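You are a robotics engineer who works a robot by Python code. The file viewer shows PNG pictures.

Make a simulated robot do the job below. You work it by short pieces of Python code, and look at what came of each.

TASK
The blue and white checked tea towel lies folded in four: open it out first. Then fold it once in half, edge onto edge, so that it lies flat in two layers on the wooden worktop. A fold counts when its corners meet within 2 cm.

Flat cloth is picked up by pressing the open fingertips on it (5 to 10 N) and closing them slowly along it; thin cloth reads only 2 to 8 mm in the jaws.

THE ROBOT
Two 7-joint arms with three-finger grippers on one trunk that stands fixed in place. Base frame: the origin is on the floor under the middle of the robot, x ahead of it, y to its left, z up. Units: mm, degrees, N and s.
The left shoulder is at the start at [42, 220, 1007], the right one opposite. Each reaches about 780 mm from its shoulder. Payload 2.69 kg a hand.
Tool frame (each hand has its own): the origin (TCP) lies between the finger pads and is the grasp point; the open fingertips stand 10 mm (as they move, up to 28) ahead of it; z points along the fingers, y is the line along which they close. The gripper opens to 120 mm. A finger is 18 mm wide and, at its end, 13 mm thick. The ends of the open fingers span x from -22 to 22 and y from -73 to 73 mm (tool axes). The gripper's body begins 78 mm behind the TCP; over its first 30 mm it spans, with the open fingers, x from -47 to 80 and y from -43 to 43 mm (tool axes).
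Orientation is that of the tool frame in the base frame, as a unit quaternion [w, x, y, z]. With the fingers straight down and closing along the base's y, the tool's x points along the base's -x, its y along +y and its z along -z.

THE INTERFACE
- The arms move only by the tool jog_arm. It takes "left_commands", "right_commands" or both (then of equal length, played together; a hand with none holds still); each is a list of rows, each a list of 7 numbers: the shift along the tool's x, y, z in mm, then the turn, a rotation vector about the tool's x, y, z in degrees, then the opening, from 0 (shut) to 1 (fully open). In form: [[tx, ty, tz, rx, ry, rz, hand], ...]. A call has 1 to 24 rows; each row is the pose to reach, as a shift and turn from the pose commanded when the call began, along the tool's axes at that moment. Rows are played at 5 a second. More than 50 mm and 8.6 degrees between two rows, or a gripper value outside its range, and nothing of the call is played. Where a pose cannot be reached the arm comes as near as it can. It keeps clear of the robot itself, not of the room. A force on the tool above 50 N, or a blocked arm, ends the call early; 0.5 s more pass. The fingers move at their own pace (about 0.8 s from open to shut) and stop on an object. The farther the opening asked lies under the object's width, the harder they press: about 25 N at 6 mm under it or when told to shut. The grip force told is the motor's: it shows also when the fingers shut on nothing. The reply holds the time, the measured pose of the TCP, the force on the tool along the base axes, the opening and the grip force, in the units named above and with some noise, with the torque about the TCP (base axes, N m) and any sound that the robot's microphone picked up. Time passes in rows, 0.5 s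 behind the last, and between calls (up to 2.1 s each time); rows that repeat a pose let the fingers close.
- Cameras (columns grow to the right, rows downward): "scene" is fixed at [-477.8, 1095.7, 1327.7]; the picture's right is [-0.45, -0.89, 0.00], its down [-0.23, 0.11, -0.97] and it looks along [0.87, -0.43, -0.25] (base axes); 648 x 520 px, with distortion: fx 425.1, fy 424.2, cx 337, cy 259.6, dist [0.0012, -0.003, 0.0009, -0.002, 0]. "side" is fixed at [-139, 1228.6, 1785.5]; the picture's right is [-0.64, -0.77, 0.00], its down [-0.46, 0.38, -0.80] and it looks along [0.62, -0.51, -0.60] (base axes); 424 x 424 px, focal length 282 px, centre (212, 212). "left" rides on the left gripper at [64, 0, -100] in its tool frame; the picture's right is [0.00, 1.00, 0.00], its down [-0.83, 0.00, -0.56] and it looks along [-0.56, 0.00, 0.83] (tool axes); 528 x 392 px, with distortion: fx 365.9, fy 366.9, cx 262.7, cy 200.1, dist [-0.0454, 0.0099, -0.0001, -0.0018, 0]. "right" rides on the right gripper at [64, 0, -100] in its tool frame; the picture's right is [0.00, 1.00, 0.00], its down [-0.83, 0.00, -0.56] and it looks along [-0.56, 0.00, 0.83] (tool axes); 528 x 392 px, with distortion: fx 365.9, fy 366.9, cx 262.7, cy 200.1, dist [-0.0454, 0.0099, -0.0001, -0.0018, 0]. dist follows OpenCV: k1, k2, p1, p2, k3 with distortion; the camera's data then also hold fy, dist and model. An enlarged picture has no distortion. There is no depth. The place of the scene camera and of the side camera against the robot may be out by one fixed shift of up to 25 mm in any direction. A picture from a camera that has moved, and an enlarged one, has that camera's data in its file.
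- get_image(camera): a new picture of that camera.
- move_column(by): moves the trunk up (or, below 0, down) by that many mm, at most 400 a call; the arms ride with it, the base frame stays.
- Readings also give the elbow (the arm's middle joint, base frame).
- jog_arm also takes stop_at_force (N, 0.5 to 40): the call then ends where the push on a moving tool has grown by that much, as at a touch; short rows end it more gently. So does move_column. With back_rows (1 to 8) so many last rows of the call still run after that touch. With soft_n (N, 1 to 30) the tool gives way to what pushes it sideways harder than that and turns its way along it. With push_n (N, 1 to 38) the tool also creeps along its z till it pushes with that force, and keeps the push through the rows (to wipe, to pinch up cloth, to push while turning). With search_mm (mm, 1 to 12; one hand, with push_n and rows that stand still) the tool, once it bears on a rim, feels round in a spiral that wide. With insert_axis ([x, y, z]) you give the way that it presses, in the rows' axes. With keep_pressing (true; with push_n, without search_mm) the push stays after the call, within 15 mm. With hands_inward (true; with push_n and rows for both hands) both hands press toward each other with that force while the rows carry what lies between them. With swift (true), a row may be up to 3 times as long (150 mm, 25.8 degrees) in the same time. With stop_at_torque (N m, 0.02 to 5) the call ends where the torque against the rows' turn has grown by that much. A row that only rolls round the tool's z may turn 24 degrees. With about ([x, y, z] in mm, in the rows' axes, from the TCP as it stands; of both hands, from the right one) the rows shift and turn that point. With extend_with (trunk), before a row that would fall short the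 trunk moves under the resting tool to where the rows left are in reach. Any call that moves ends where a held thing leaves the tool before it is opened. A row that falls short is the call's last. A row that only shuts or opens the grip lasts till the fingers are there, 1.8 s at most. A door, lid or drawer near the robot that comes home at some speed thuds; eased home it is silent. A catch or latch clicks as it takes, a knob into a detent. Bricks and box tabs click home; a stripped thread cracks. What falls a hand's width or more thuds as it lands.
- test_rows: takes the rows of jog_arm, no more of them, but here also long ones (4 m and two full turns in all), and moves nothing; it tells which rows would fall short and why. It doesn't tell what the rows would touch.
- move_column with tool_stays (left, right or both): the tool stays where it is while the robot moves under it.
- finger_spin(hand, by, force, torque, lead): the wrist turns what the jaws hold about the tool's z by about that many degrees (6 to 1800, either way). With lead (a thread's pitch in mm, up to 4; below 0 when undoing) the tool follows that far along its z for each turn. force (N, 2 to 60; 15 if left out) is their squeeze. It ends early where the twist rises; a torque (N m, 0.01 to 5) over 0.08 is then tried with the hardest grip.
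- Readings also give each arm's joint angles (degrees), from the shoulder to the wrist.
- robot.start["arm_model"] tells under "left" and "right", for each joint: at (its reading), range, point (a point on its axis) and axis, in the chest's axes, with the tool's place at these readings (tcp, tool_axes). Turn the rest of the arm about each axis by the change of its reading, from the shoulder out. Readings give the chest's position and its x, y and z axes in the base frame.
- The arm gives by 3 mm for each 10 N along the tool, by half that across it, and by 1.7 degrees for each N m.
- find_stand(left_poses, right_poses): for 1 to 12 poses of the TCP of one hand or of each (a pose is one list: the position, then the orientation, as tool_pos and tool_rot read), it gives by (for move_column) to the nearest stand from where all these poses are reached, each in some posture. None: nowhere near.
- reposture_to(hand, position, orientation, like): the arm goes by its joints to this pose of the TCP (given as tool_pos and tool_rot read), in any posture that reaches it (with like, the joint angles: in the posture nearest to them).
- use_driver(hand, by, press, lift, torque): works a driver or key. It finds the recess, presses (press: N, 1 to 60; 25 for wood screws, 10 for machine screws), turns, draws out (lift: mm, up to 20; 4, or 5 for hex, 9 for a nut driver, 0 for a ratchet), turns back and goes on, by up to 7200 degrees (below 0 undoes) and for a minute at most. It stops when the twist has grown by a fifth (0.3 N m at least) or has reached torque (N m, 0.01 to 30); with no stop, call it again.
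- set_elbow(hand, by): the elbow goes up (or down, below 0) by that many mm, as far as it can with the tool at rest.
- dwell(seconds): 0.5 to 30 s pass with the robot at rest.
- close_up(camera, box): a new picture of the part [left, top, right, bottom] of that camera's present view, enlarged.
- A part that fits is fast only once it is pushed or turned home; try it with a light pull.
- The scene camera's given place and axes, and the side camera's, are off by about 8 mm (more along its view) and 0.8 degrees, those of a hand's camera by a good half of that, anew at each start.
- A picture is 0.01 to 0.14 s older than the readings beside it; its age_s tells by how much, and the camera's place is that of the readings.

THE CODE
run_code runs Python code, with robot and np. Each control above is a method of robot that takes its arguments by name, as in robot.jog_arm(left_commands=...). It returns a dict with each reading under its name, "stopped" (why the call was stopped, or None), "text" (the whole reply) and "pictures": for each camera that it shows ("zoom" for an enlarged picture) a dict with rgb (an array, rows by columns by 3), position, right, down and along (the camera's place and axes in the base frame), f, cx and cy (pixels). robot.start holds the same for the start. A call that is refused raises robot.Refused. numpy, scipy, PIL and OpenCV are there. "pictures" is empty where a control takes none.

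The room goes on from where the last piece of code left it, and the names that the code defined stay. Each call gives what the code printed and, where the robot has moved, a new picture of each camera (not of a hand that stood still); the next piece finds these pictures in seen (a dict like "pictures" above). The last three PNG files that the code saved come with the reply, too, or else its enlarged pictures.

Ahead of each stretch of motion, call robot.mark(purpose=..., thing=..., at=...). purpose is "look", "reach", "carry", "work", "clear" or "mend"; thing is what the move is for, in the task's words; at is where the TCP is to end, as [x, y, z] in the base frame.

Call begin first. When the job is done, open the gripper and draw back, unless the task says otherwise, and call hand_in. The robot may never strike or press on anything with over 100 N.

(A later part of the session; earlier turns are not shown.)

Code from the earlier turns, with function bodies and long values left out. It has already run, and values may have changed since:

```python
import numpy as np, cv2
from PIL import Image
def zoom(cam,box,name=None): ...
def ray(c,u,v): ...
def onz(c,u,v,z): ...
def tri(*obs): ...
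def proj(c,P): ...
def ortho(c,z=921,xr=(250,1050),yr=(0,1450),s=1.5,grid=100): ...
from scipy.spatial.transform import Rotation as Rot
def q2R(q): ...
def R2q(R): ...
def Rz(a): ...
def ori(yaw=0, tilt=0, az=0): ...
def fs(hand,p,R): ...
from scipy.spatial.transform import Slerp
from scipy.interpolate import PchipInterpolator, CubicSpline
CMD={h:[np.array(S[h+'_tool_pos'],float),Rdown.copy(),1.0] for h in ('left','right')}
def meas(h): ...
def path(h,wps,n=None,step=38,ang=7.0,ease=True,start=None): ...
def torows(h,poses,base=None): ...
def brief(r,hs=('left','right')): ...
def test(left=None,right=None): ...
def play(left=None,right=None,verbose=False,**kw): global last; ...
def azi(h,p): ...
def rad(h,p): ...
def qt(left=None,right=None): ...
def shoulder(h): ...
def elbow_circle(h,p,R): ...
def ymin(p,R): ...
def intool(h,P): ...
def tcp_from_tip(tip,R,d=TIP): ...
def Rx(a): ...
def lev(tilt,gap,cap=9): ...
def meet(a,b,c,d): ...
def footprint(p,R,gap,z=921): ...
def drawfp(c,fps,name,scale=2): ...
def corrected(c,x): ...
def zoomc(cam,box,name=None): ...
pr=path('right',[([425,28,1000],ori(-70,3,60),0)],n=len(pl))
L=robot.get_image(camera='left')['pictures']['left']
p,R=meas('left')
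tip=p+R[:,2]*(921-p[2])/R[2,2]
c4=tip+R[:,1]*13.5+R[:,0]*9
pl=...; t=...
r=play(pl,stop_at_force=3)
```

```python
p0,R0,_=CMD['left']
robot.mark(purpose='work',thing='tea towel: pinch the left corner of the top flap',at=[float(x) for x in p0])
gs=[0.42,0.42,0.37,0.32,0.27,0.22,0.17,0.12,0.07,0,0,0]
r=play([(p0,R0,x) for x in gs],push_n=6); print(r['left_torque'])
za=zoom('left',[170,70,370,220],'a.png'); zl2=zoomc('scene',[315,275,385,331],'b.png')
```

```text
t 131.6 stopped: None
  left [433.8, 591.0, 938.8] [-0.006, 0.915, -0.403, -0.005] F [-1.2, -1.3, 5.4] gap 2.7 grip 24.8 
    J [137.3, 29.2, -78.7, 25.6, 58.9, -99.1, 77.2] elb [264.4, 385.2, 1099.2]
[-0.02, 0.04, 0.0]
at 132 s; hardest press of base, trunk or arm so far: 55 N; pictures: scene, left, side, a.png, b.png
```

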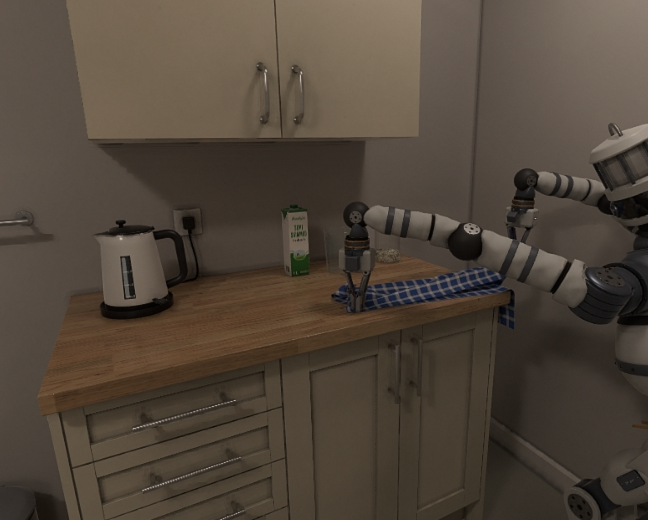

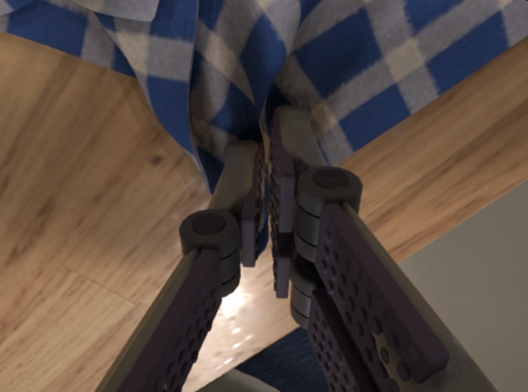

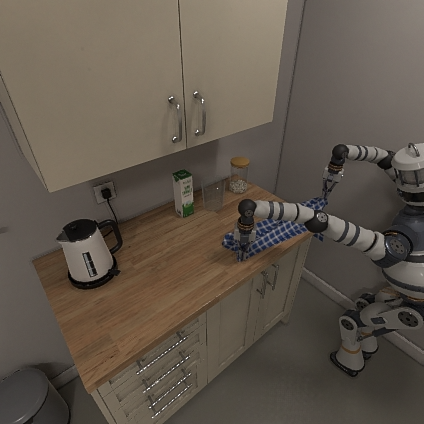

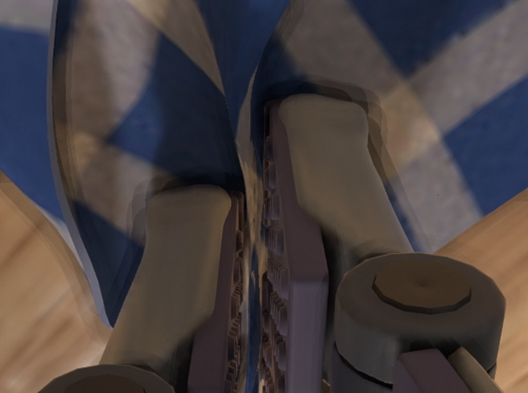

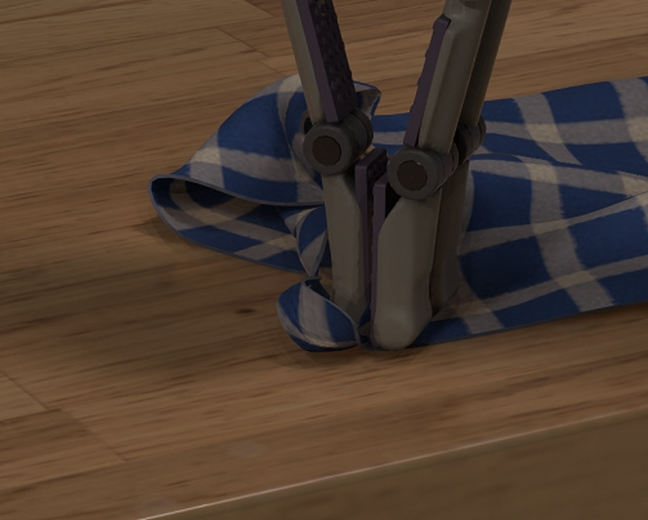

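```python
def chk(pl,pr):
    print('n',len(pl),qt(pl,pr),'| ymin',round(min(ymin(p,R) for p,R,g in pr)),'| span',round(min(np.linalg.norm(a[0]+20*a[1][:,2]-b[0]-20*b[1][:,2]) for a,b in zip(pl,pr))),round(max(np.linalg.norm(a[0]+20*a[1][:,2]-b[0]-20*b[1][:,2]) for a,b in zip(pl,pr))))
def path2(WL,WR,n=None,step=38,ang=7.0,ease=True,sl=None,sr=None):
    """both hands, waypoints reached together"""
    Ws=[[tuple(sl or CMD['left'])]+[(np.array(p,float),R,g) for p,R,g in WL],[tuple(sr or CMD['right'])]+[(np.array(p,float),R,g) for p,R,g in WR]]
    d=np.max([[max(np.linalg.norm(W[i+1][0]-W[i][0])/step,np.degrees(Rot.from_matrix(W[i][1].T@W[i+1][1]).magnitude())/ang,0.3) for i in range(len(W)-1)] for W in Ws],0)
    T=np.r_[0,np.cumsum(d)]
    if n is None: n=int(np.ceil(T[-1]))+(2 if ease else 0)
    w=np.ones(n)
    if ease and n>=5: w[0]=w[-1]=0.35; w[1]=w[-2]=0.75
    t=np.minimum(np.cumsum(w)/w.sum()*T[-1],T[-1]); out=[]
    for W in Ws:
        pp=PchipInterpolator(T,np.array([x[0] for x in W]))(t); rr=Slerp(T,Rot.from_matrix([x[1] for x in W]))(t).as_matrix(); gg=np.interp(t,T,[x[2] for x in W])
        out.append([(pp[i],rr[i],float(gg[i])) for i in range(n)])
    return out
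pl,pr=path2([([432,590,975],ori(135,6,44),0),([400,620,1090],ori(135,35,48),0),([340,665,1250],ori(135,60,54),0),([285,680,1385],ori(135,78,58),0)],
            [([425,34,1015],ori(-70,6,40),0),([405,72,1100],ori(-70,26,32),0),([350,118,1250],ori(-70,48,32),0),([285,134,1385],ori(-70,66,32),0)],n=24)
chk(pl,pr); print([round(ymin(p,R)) for p,R,g in pr])
ql,qr=path2([([290,684,1290],ori(135,66,56),0),([400,692,1190],ori(135,58,52),0),([530,697,1085],ori(135,58,45),0),([596,698,962],ori(135,60,41),0)],
            [([295,136,1320],ori(-70,58,32),0),([450,143,1250],ori(-70,56,32),0),([605,147,1120],ori(-70,58,32),0),([678,148,962],ori(-70,60,30),0)],n=24,sl=pl[-1],sr=pr[-1])
chk(pl+ql,pr+qr)
```

```text
n 24 right hand would fall short: row 23, 24 (row 23: joint 1, 3 at its end (1 is at the shoulder); short by 7.0 mm and 1.0 degrees; the last pose is in reach with the trunk moved by 50.0 mm; with extend_with the robot looks for a place from which the rows are in reach) | ymin -224 | span 551 564
[-213, -213, -215, -218, -220, -222, -223, -224, -224, -224, -222, -219, -216, -212, -208, -204, -201, -197, -193, -188, -182, -175, -169, -166]
n 48 right hand would fall short: row 12 (row 12: joint 1, 3 at its end (1 is at the shoulder); short by 8.0 mm and 1.0 degrees; another posture of the arm reaches the last pose; with extend_with the robot looks for a place from which the rows are in reach) | ymin -224 | span 551 564
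at 132 s; hardest press of base, trunk or arm so far: 55 N; pictures: scene, side
```

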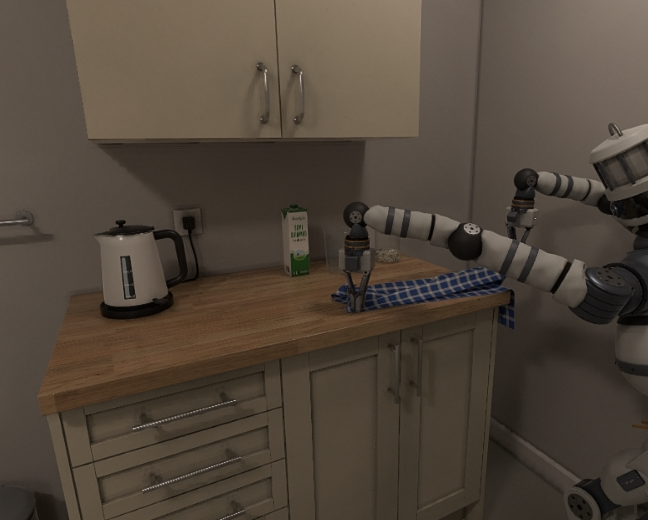

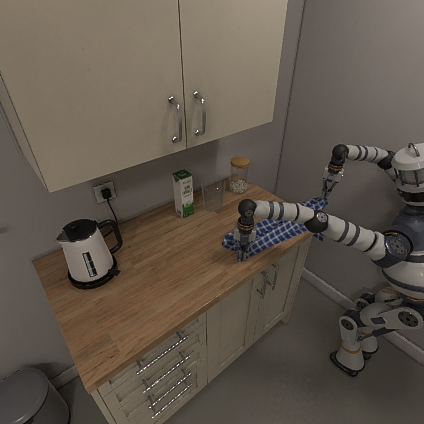

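```python
for top,tl in (([295,134,1380],72),([300,134,1378],76),([305,134,1375],74)):
    pl,pr=path2([([432,592,975],ori(135,6,44),0),([400,630,1090],ori(135,35,48),0),([340,670,1250],ori(135,60,54),0),([288,680,1385],ori(135,78,58),0)],
            [([425,38,1015],ori(-70,6,35),0),([408,82,1100],ori(-70,26,28),0),([355,124,1250],ori(-70,50,30),0),(top,ori(-70,tl,32),0)],n=24)
    chk(pl,pr)
    if 'every' in qt(pl,pr): break
ql,qr=path2([([292,684,1290],ori(135,66,56),0),([400,692,1190],ori(135,58,52),0),([530,697,1085],ori(135,58,45),0),([596,698,962],ori(135,60,41),0)],
            [([305,136,1320],ori(-70,62,32),0),([450,143,1250],ori(-70,57,32),0),([605,147,1120],ori(-70,58,32),0),([678,148,962],ori(-70,60,30),0)],n=24,sl=pl[-1],sr=pr[-1])
chk(pl+ql,pr+qr)
```

```text
n 24 every row is in reach | ymin -211 | span 549 563
n 48 every row is in reach | ymin -211 | span 549 563
at 132 s; hardest press of base, trunk or arm so far: 55 N; pictures: scene, side
```

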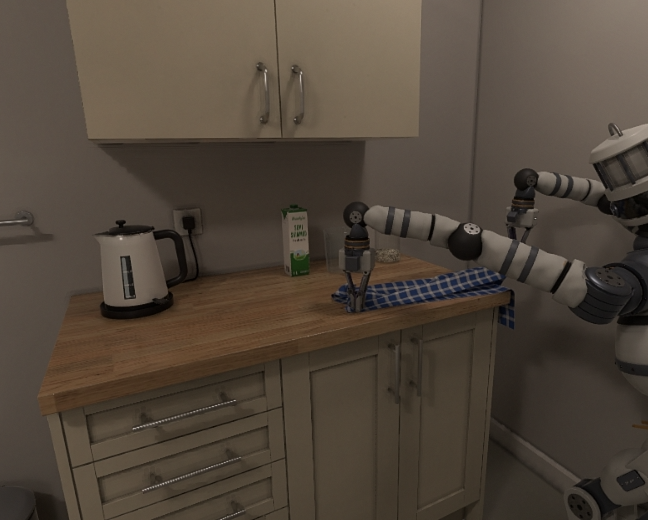

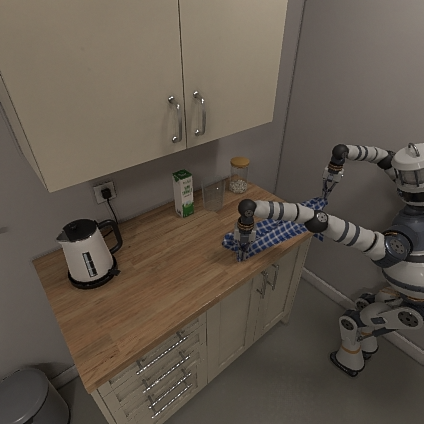

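```python
robot.mark(purpose='work',thing='tea towel: lift by two corners so that it falls open',at=[288.,680.,1385.])
r=play(pl,pr)
za=zoomc('scene',[320,60,620,330],'a.png'); zb=zoomc('side',[210,70,410,270],'b.png')
```

```text
t 136.8 stopped: None
  left [288.4, 679.7, 1382.1] [-0.622, 0.716, -0.297, 0.104] F [-0.5, -1.2, -0.3] gap 2.4 grip 25.0 
    J [169.7, 9.8, -121.2, 55.6, 88.7, -61.8, 40.6] elb [184.0, 296.2, 1248.0]
  right [296.5, 130.4, 1379.8] [0.227, 0.467, 0.662, 0.54] F [-0.2, 0.8, -0.9] gap 2.3 grip 23.9 
    J [169.8, -8.6, 135.1, 61.1, -110.4, -96.6, 151.0] elb [180.3, -154.4, 1253.8]
at 137 s; hardest press of base, trunk or arm so far: 55 N; pictures: scene, right, left, side, a.png, b.png
```

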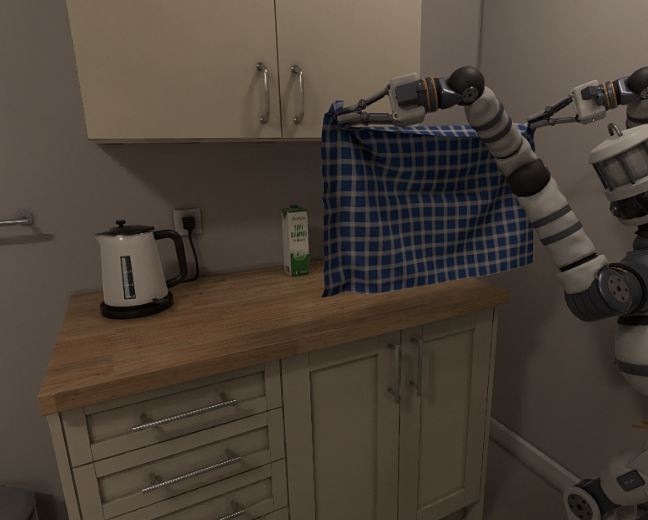

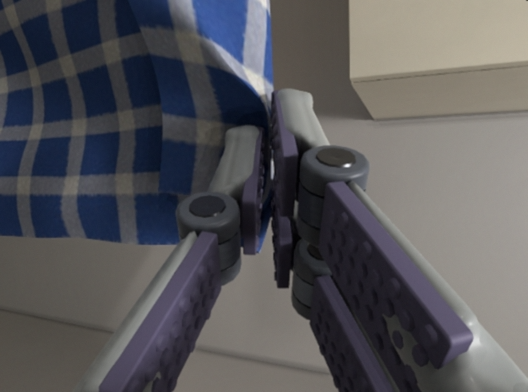

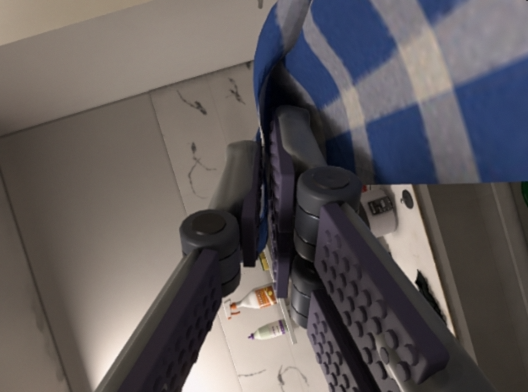

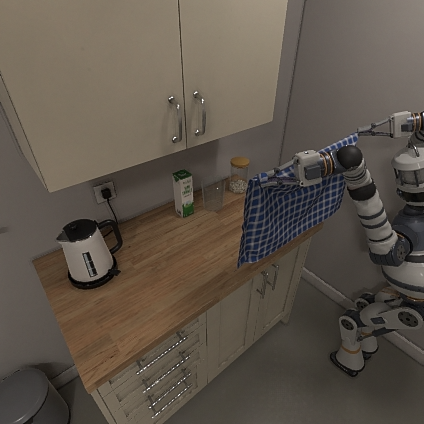

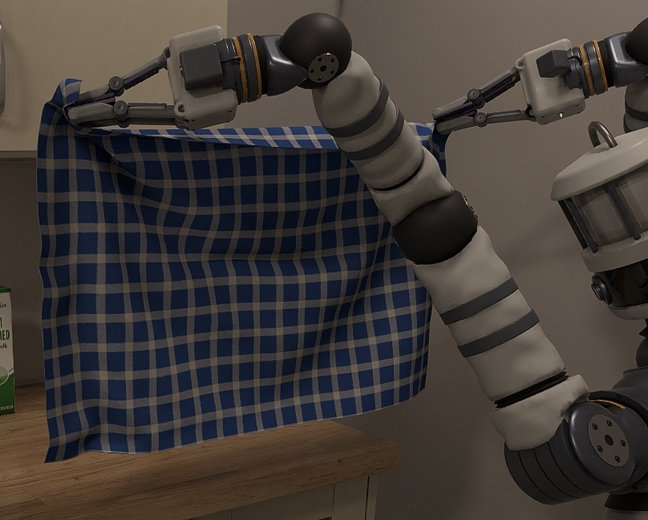

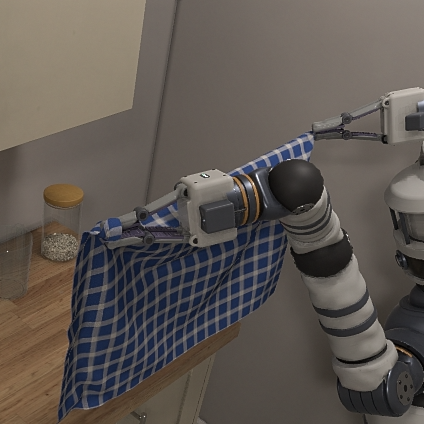

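```python
print('bl',tri((za,47,461),(zb,60,421)))
zs=zoomc('scene',[310,220,550,320],'a.png'); zd=zoomc('side',[230,180,360,280],'b.png')
Rr=robot.get_image(camera='right')['pictures']['right']
# bottom right corner on the plane y=const guesses
o,d=ray(za,424,392)
for Y in (80,100,120,140): print(o+d*(Y-o[1])/d[1])
```

```text
bl (array([ 342.5,  708.9, 1001.2]), [7.2, 7.2])
[347.69432301  80.         994.40912135]
[ 331.45808313  100.         1000.89167978]
[ 315.22184324  120.         1007.37423821]
[ 298.98560336  140.         1013.85679664]
at 139 s; hardest press of base, trunk or arm so far: 55 N; pictures: a.png, b.png
```

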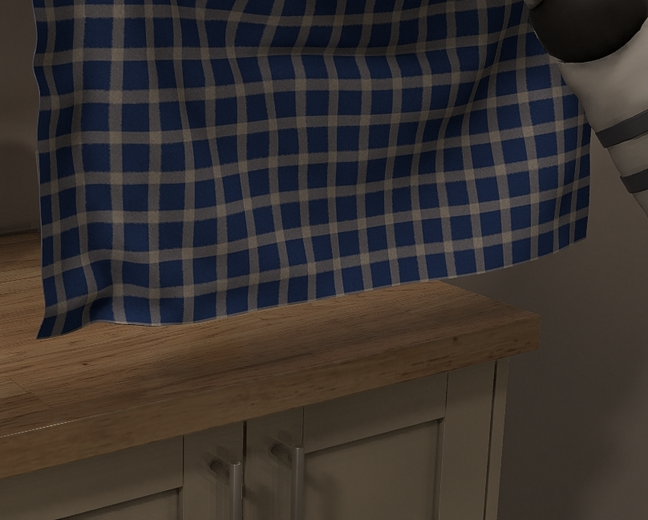

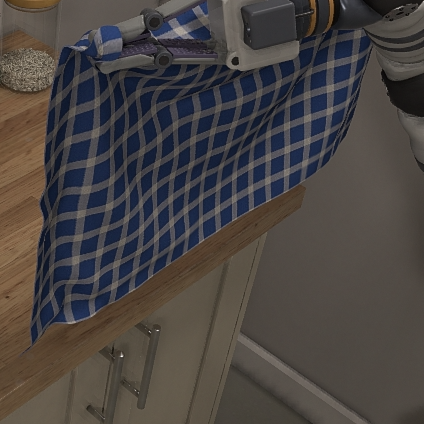

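```python
ql,qr=path2([([262,684,1290],ori(135,64,58),0),([285,688,1205],ori(135,54,58),0),([410,693,1165],ori(135,54,52),0),([528,698,1080],ori(135,58,45),0),([598,700,962],ori(135,60,41),0)],
            [([282,134,1310],ori(-70,60,32),0),([305,138,1250],ori(-70,52,32),0),([455,143,1222],ori(-70,54,32),0),([595,147,1120],ori(-70,58,32),0),([678,149,962],ori(-70,60,30),0)],n=24)
chk(ql,qr); assert 'every' in qt(ql,qr)
robot.mark(purpose='work',thing='tea towel: spread it open on the worktop',at=[598.,700.,962.])
r=play(ql,qr)
za=zoomc('scene',[260,200,540,400],'a.png'); zb=zoomc('side',[175,160,335,320],'b.png')
```

```text
n 24 right hand would fall short: row 3, 4, 5, 6, 7, 8, 9 (row 3: the arm would meet the robot's body; short by 6.0 mm and 1.0 degrees; another posture of the arm reaches the last pose; with extend_with the robot looks for a place from which the rows are in reach) | ymin -206 | span 553 560
Traceback (most recent call last):
  File "code58", line 4, in <module>
    chk(ql,qr); assert 'every' in qt(ql,qr)
                       ^^^^^^^^^^^^^^^^^^^^
AssertionError
at 139 s; hardest press of base, trunk or arm so far: 55 N; pictures: scene, side
```

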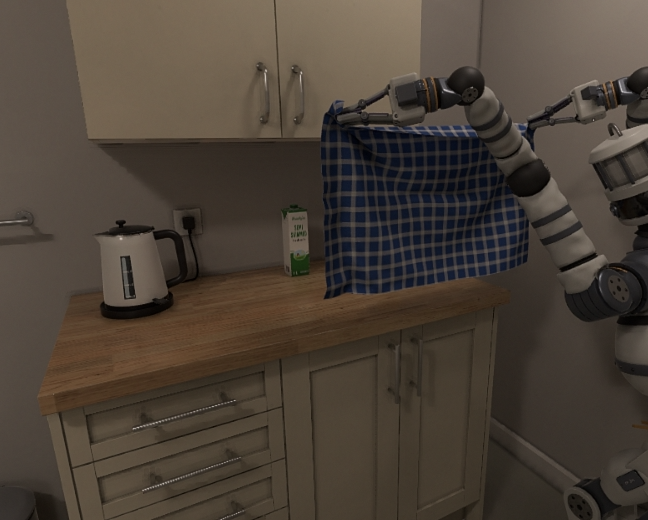

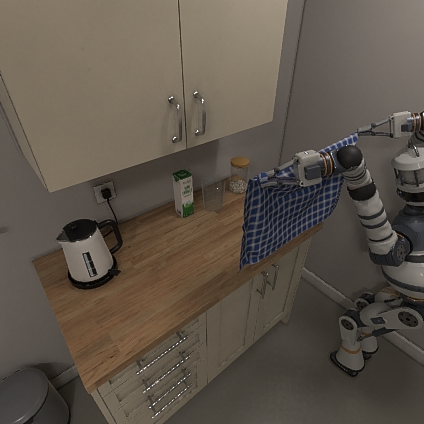

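```python
ok=False
for x1,az1,t1 in ((298,42,60),(300,48,58),(308,42,58),(315,42,56)):
    ql,qr=path2([([260,684,1290],ori(135,64,58),0),([283,688,1205],ori(135,54,58),0),([410,693,1165],ori(135,54,52),0),([528,698,1080],ori(135,58,45),0),([598,700,962],ori(135,60,41),0)],
            [([x1,134,1310],ori(-70,t1,az1),0),([x1+14,138,1250],ori(-70,t1-11,az1),0),([455,143,1222],ori(-70,52,36),0),([595,147,1120],ori(-70,58,32),0),([678,149,962],ori(-70,60,30),0)],n=24)
    chk(ql,qr)
    if 'every' in qt(ql,qr) and min(ymin(p,R) for p,R,g in qr)>-228: ok=True;break
assert ok
robot.mark(purpose='work',thing='tea towel: spread it open on the worktop',at=[598.,700.,962.])
r=play(ql,qr)
za=zoomc('scene',[260,200,540,400],'a.png'); zb=zoomc('side',[175,160,335,320],'b.png')
```

```text
n 24 every row is in reach | ymin -224 | span 553 560
t 144.4 stopped: None
  left [597.8, 700.7, 959.3] [-0.447, 0.8, -0.335, 0.221] F [0.1, -0.9, -0.7] gap 2.4 grip 25.3 
    J [123.3, 21.9, -86.0, 39.0, 106.0, -38.0, 60.2] elb [300.0, 352.2, 1049.0]
  right [677.4, 147.0, 959.6] [0.21, 0.499, 0.709, 0.452] F [-0.4, 0.6, 0.1] gap 2.3 grip 23.5 
    J [117.1, -11.3, 99.3, 39.2, -119.8, -43.8, 130.3] elb [323.3, -137.1, 1033.3]
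at 145 s; hardest press of base, trunk or arm so far: 55 N; pictures: scene, right, left, side, a.png, b.png
```

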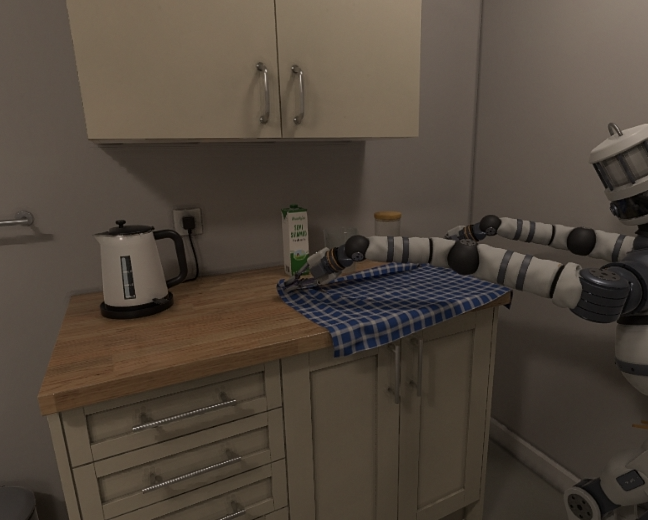

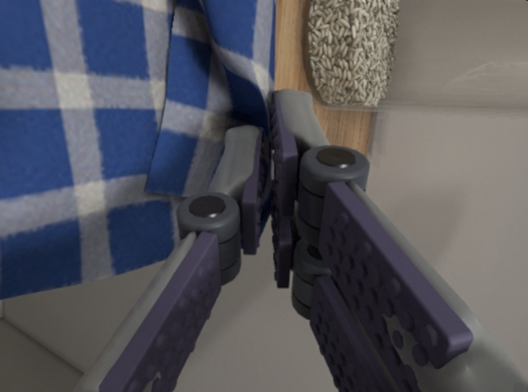

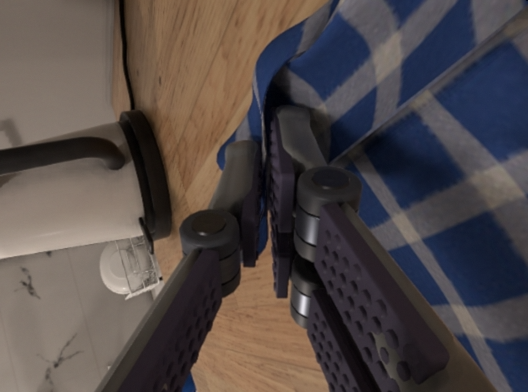

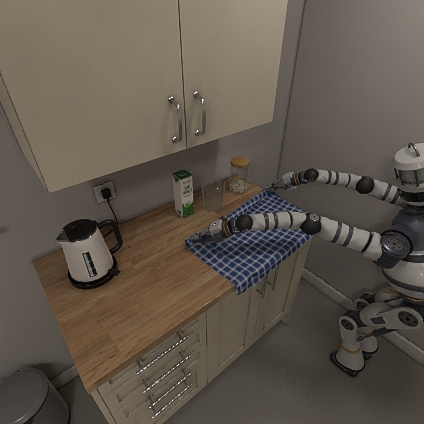

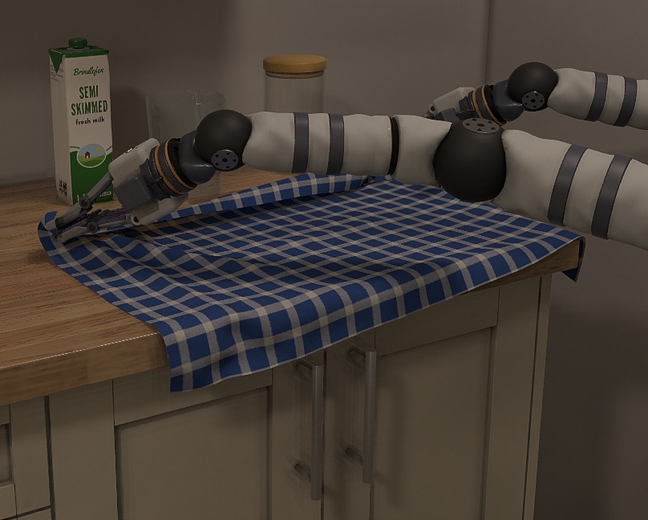

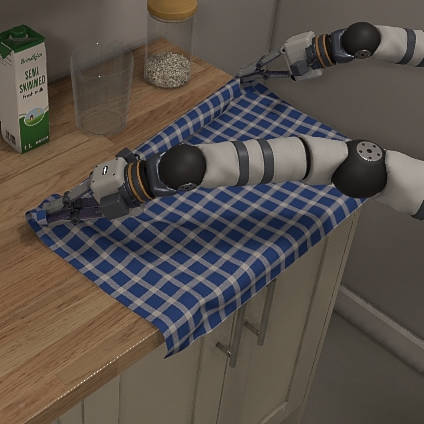

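```python
pL,RL,_=CMD['left']; pR,RR,_=CMD['right']
oL=[(pL+[0,0,2],RL,0.12),(pL+[0,0,5],RL,0.24),(pL+[0,0,9],RL,0.26)]; oR=[(pR+[0,0,2],RR,0.12),(pR+[0,0,5],RR,0.24),(pR+[0,0,9],RR,0.26)]
ql,qr=path2([([585,685,1020],ori(135,56,41),0.28),([520,540,1060],ori(125,33,33),0.35)],
            [([660,140,1020],ori(-70,56,30),0.28),([520,105,1060],ori(-70,40,30),0.35)],sl=oL[-1],sr=oR[-1])
ql=oL+ql; qr=oR+qr
chk(ql,qr); assert 'every' in qt(ql,qr)
robot.mark(purpose='clear',thing='tea towel: let go of the far corners',at=[520.,540.,1060.])
r=play(ql,qr)
za=zoomc('scene',[260,210,530,390],'a.png'); zb=zoomc('side',[175,165,330,320],'b.png')
Image.fromarray(ortho(zb,z=920,xr=(220,860),yr=(30,850),s=1,grid=100)).save('c.png')
```

```text
n 11 every row is in reach | ymin -205 | span 435 560
t 147.8 stopped: None
  left [519.7, 540.3, 1056.8] [-0.249, 0.85, -0.443, 0.14] F [-0.3, 1.2, 0.1] gap 42.1 grip 0.0 
    J [140.5, 0.9, -97.5, 60.9, 86.0, -81.0, 59.0] elb [296.9, 252.5, 1142.2]
  right [522.2, 102.3, 1058.3] [0.146, 0.541, 0.768, 0.311] F [-1.3, -0.4, 0.6] gap 42.3 grip 0.1 
    J [132.9, 1.1, 107.9, 71.2, -103.4, -83.8, 142.4] elb [312.4, -199.6, 1116.2]
at 148 s; hardest press of base, trunk or arm so far: 55 N; pictures: scene, right, left, side, a.png, b.png, c.png
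```

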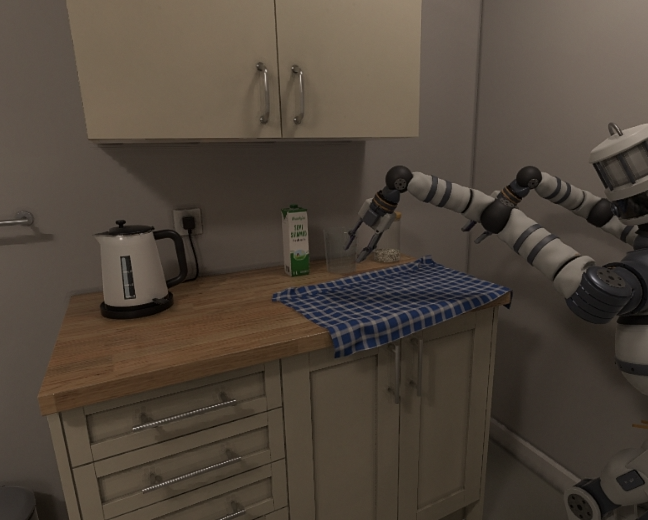

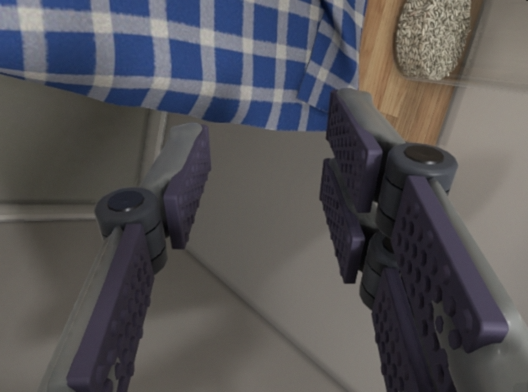

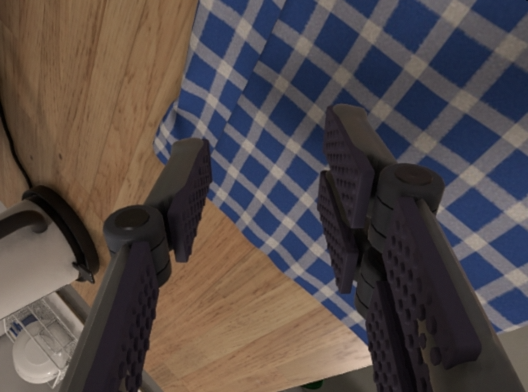

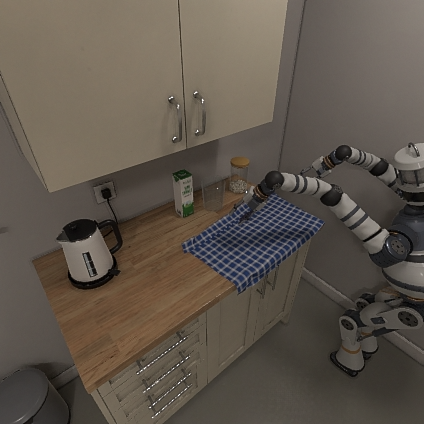

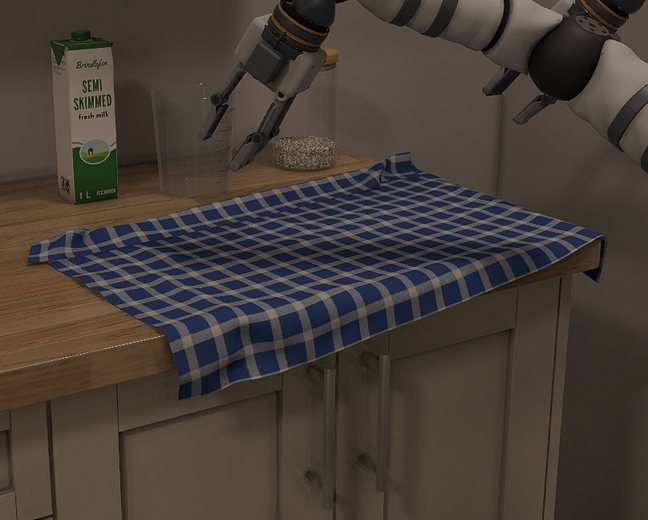

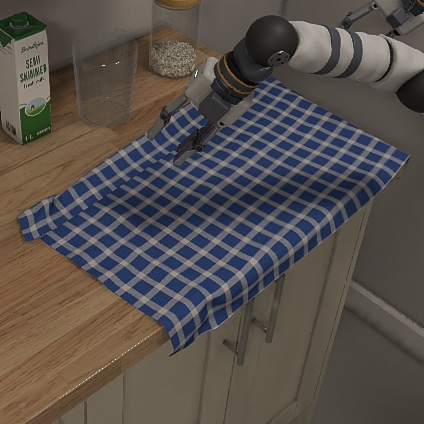

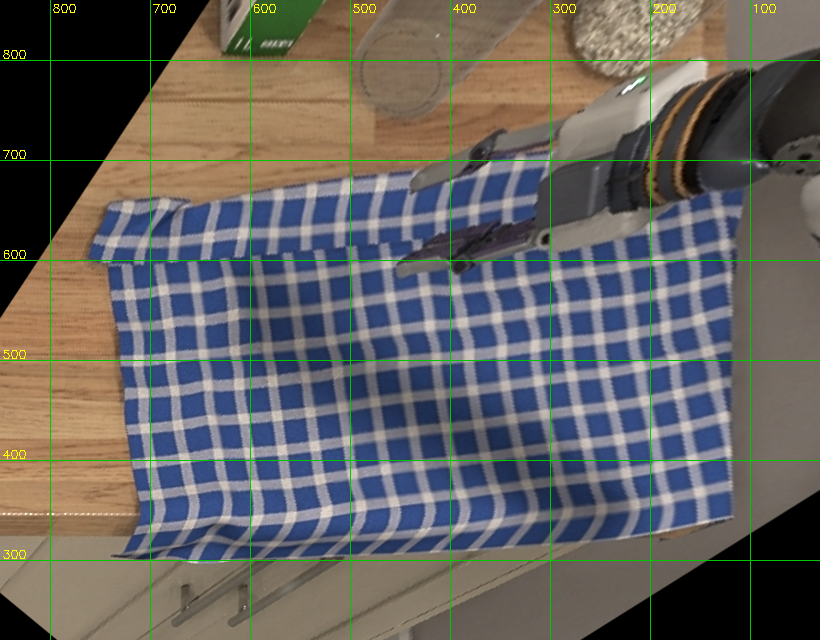

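```python
R5=ori(188,34,8)@Rx(lev(34,84)); c5=np.array([600,335,950.]); t0=tcp_from_tip(c5,R5,16)
ql,qr=path2([([555,420,1035],ori(160,34,20),0.55),(t0,R5,0.7)],[([450,70,1050],ori(-35,20,30),0.38),([385,55,1035],ori(0,0,30),0.4)])
chk(ql,qr)
R5e=ori(188,42,8)@Rx(lev(42,84))
print(qt(ql+[(tcp_from_tip([615,335,926],R5,16),R5,0.7),(tcp_from_tip([710,335,926],R5e,16),R5e,0.7)],qr+qr[-1:]*2))
assert 'every' in qt(ql,qr)
robot.mark(purpose='reach',thing='tea towel, turned-over far edge',at=[float(x) for x in t0])
r=play(ql,qr)
L=robot.get_image(camera='left')['pictures']['left']
za=zoomc('scene',[340,230,440,310],'a.png')
```

```text
n 14 every row is in reach | ymin -212 | span 355 429
every row is in reach
t 152.0 stopped: None
  left [590.3, 335.8, 958.4] [0.022, 0.954, 0.054, 0.295] F [0.4, -0.3, -0.8] gap 83.7 grip 0.1 
    J [155.0, -16.1, -50.6, 82.6, 75.3, -55.4, 127.6] elb [265.3, 161.8, 1183.3]
  right [386.5, 53.9, 1033.3] [-0.002, 0.001, 1.0, 0.002] F [0.2, -1.1, -0.4] gap 47.8 grip 0.1 
    J [145.8, -2.2, 94.4, 64.2, -60.1, -105.9, 72.0] elb [283.3, -182.1, 1164.7]
at 152 s; hardest press of base, trunk or arm so far: 55 N; pictures: scene, right, left, side, a.png
```

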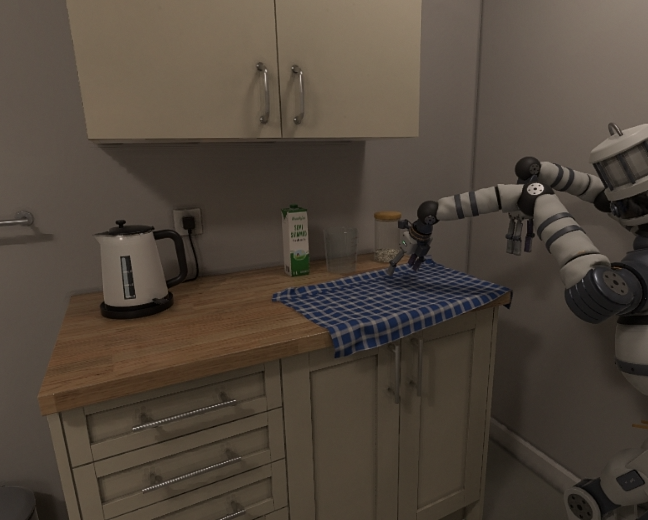

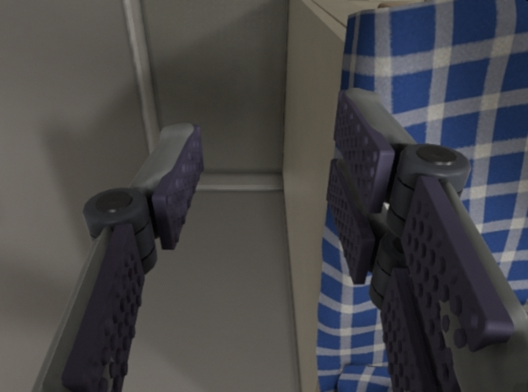

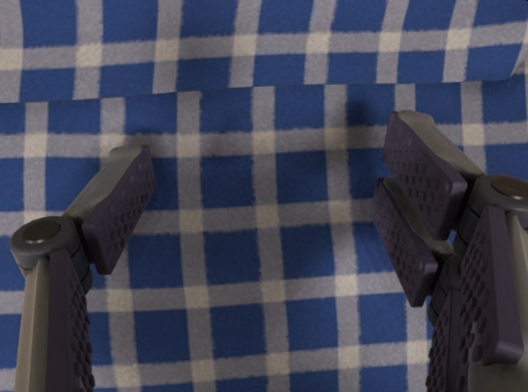

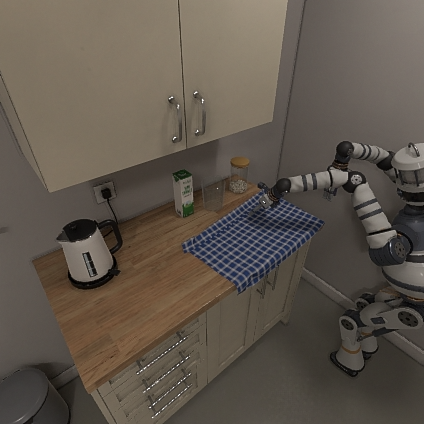

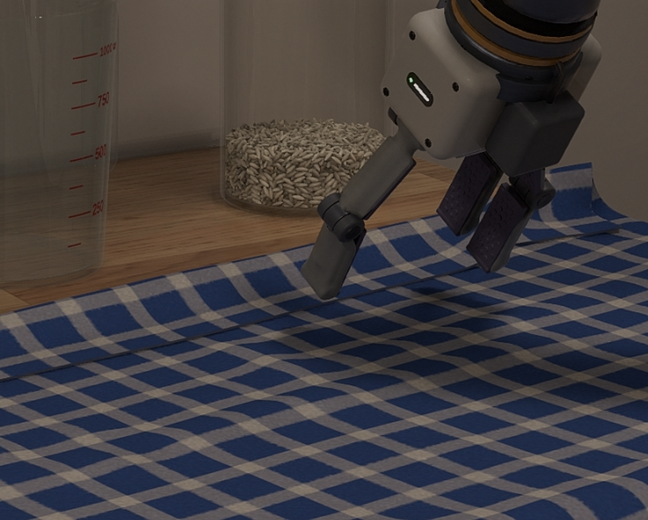

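```python
for uv in ((20,101),(100,98),(200,91),(330,84),(450,82)): print(uv,onz(L,*uv,923).round(1))
p,R=meas('left')
TP=17.
print('single low',(p+R@np.array([-9,-48,TP])).round(1),'double low',(p+R@np.array([-22,48,TP])).round(1))
print('fold apex',onz(za,100,292,935).round(),onz(za,280,248,935).round(), 'edge',onz(za,100,358,922).round())
print('jug base',onz(za,40,282,919).round(),'jar base',onz(za,300,213,919).round())
```

```text
(20, 101) [618.7 436.  923. ]
(100, 98) [623.  403.8 923. ]
(200, 91) [630.1 363.  923. ]
(330, 84) [639.3 307.9 923. ]
(450, 82) [646.8 253.2 923. ]
single low [588.2 382.3 935.8] double low [586.2 285.4 935.6]
fold apex [666. 461. 935.] [689. 341. 935.] edge [609. 493. 922.]
jug base [745. 453. 919.] jar base [793. 260. 919.]
at 152 s; hardest press of base, trunk or arm so far: 55 N; pictures: none, as the robot has not moved
```

```python
R5=ori(197,38,9); d5=np.array([np.cos(np.radians(9)),np.sin(np.radians(9)),0])
lowS=R5@np.array([-9,-48,TP]); lowD=R5@np.array([-22,48,TP]); print(lowS,lowD)
t0=np.array([635,384,922.])-lowS; print(t0,t0+lowD)
pl=[((CMD['left'][0]+t0)/2+[0,0,10],ori(194,36,9),0.7)]+[(t0+[0,0,d],R5,0.7) for d in (12,7,4,2,0,-2,-4)]
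print(qt(pl+[(t0+68*d5,R5,0.7)]))
r=play(pl,stop_at_force=2)
if r['stopped'] and 'force' in r['stopped']:
    p0=CMD['left'][0]
    robot.mark(purpose='work',thing='tea towel: brush the turned-over edge flat',at=[float(x) for x in p0+68*d5])
    r=play([(p0+s*d5,R5,0.7) for s in (2,7,14,22,30,38,46,54,61,66,68)],push_n=2)
za=zoomc('scene',[260,210,530,390],'a.png'); zb=zoomc('scene',[340,230,440,310],'b.png')
```

```text
[ -9.03840318  45.42565684 -22.99602071] [  6.49532312 -50.1965864  -22.69611182]
[644.03840318 338.57434316 944.99602071] [650.5337263  288.37775676 922.2999089 ]
every row is in reach
t 156.1 stopped: stopped in row 8 (left hand): the force on the tool changed by as much as was asked; the commanded pose now lies on the row's line, as far along as the tool got
  left [643.7, 340.3, 939.2] [-0.004, 0.936, 0.138, 0.325] F [-0.4, 0.2, 1.4] gap 83.7 grip 0.3 
    J [146.0, -15.7, -52.3, 70.7, 75.0, -47.9, 145.0] elb [290.7, 164.8, 1146.7]
t 158.7 stopped: None
  left [707.2, 349.8, 942.2] [-0.004, 0.936, 0.139, 0.324] F [-1.1, -0.2, 0.8] gap 83.7 grip 0.2 
    J [132.2, -1.6, -58.9, 31.2, 65.8, -56.2, 168.6] elb [320.7, 237.1, 1087.6]
at 159 s; hardest press of base, trunk or arm so far: 55 N; pictures: scene, left, side, a.png, b.png
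```

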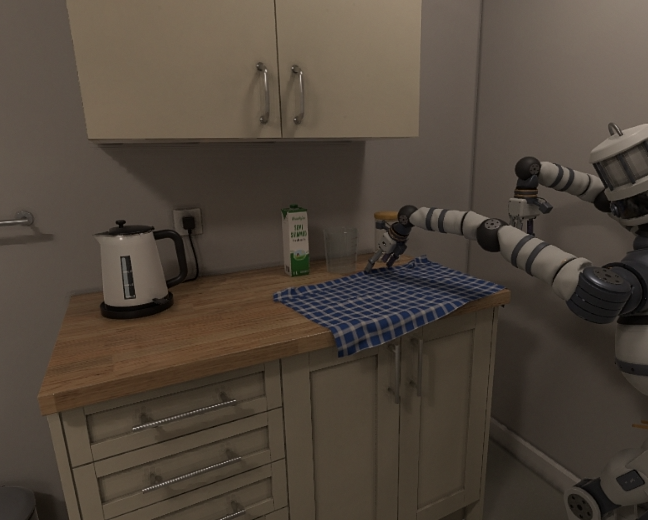

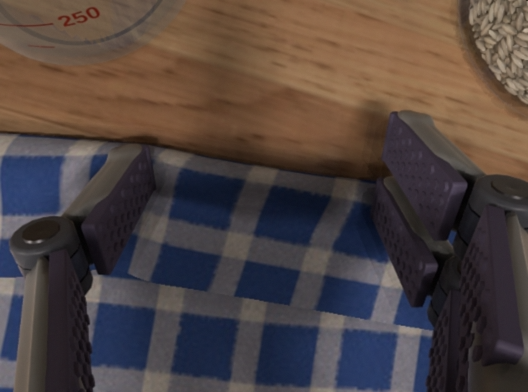

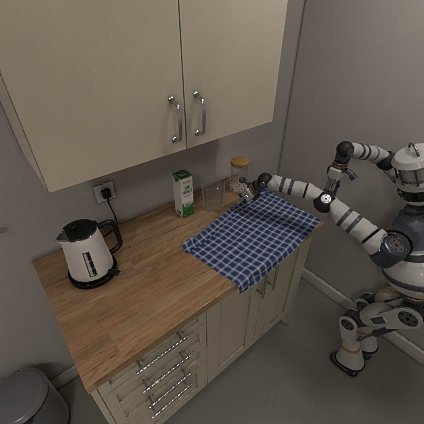

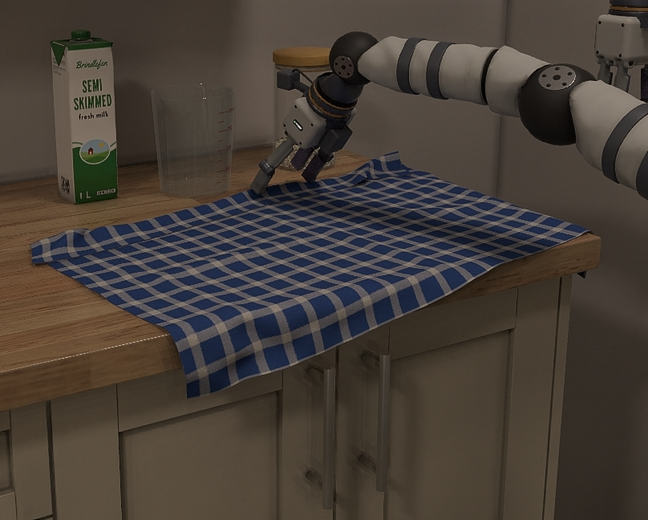

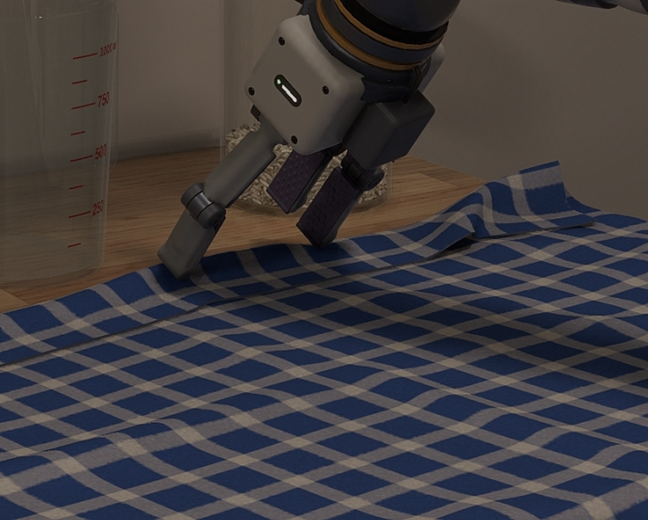

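```python
L=robot.get_image(camera='left')['pictures']['left']
for uv,z in (((130,274),924),((420,327),924),((60,137),930),((270,168),930),((60,63),919),((480,70),919)): print(uv,onz(L,*uv,z).round(1))
p0=CMD['left'][0]
pl=path('left',[(p0+[-6,-2,22],R5,0.7),(p0+[-42,-22,18],R5,0.7)],n=6)
print(qt(pl))
robot.mark(purpose='mend',thing='tea towel: turned-over far edge, second lighter stroke',at=[float(x) for x in pl[-1][0]])
r=play(pl)
zb=zoomc('scene',[340,230,440,310],'b.png'); za=zoomc('scene',[265,265,345,329],'a.png')
```

```text
(130, 274) [668.2 388.2 924. ]
(420, 327) [675.6 277.1 924. ]
(60, 137) [708.9 423.7 930. ]
(270, 168) [718.2 349.3 930. ]
(60, 63) [737.9 438.1 919. ]
(480, 70) [785.9 272.3 919. ]
every row is in reach
t 160.5 stopped: None
  left [666.7, 328.1, 958.2] [-0.004, 0.935, 0.138, 0.326] F [0.5, 0.4, 0.5] gap 83.7 grip 0.1 
    J [143.9, -13.6, -53.6, 59.9, 69.5, -50.8, 154.7] elb [297.5, 171.2, 1142.0]
at 161 s; hardest press of base, trunk or arm so far: 55 N; pictures: scene, left, side, b.png, a.png
```

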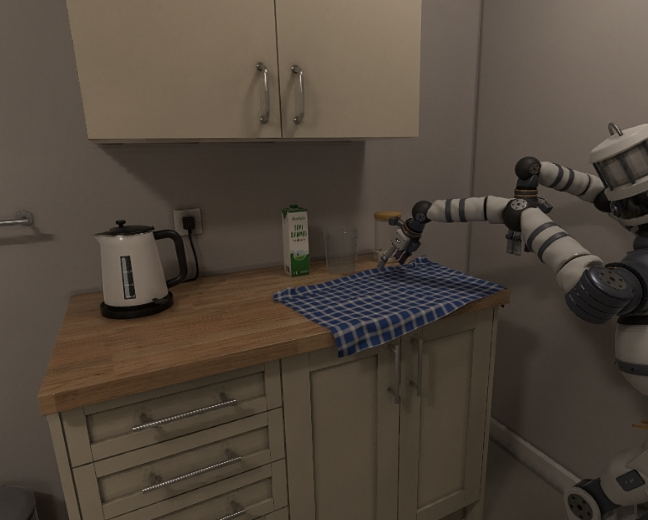

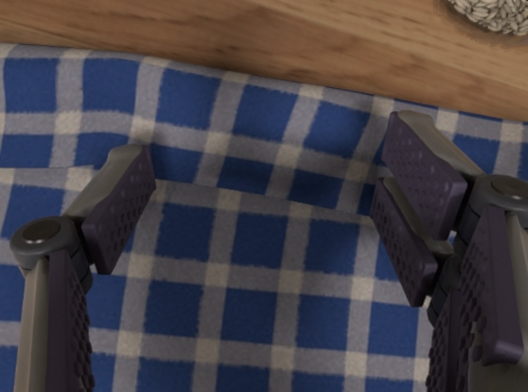

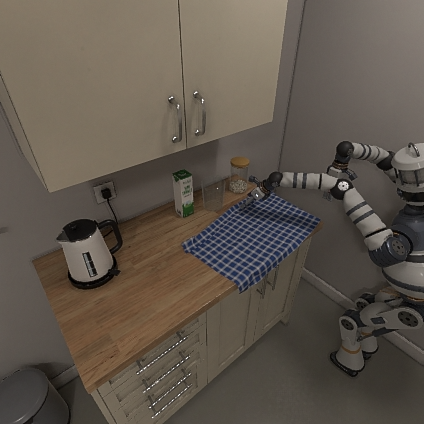

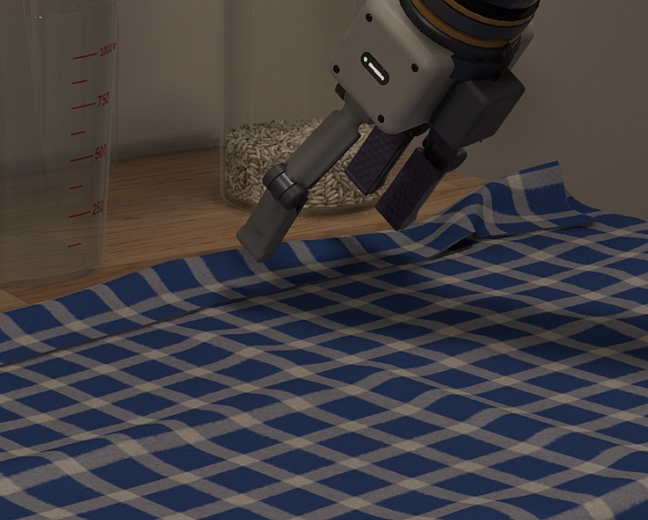

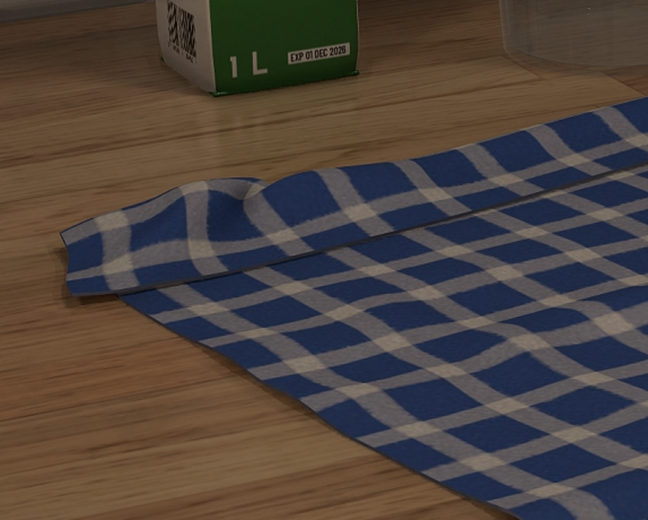

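```python
zlow=939.2+(R5@np.array([-9,-48,TP]))[2]+2.0
def skim(s,tilt,yaw):
    R=ori(yaw,tilt,9); lo=R@np.array([-9,-48,TP]); return (np.array([656,372,zlow])+s*d5-lo,R,0.7)
ss=[0,2,9,18,28,38,48,58,66,70]
pl=[(skim(0,38,197)[0]+[0,0,7],R5,0.7)]+[skim(s,38+s*0.1,197) for s in ss]
print(pl[-1][0],(pl[-1][0]+pl[-1][1]@np.array([22,55,TP])).round(),(pl[-1][0]+pl[-1][1]@np.array([9,-55,TP])).round(),(pl[-1][0]+pl[-1][1]@np.array([95,0,-100])).round(),(pl[-1][0]+pl[-1][1]@np.array([-22,48,TP])).round(1),zlow)
t=qt(pl); print(t); assert 'every' in t
robot.mark(purpose='work',thing='tea towel: brush the turned-over edge flat',at=[float(x) for x in pl[-1][0]])
r=play(pl,stop_at_force=5)
za=zoomc('scene',[260,210,530,390],'a.png'); zb=zoomc('scene',[340,230,440,310],'b.png')
```

```text
[731.39517437 337.08422323 941.25051365] [772. 291. 950.] [735. 394. 930.] [ 725.  349. 1078.] [740.6 287.3 918.5] 918.2039792873512
every row is in reach
t 164.5 stopped: None
  left [731.8, 335.9, 941.6] [-0.005, 0.915, 0.137, 0.38] F [-0.2, -0.2, -0.1] gap 83.7 grip 0.1 
    J [131.9, -4.3, -55.9, 34.8, 67.2, -46.2, 166.8] elb [324.1, 222.8, 1087.3]
at 165 s; hardest press of base, trunk or arm so far: 55 N; pictures: scene, left, side, a.png, b.png
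```

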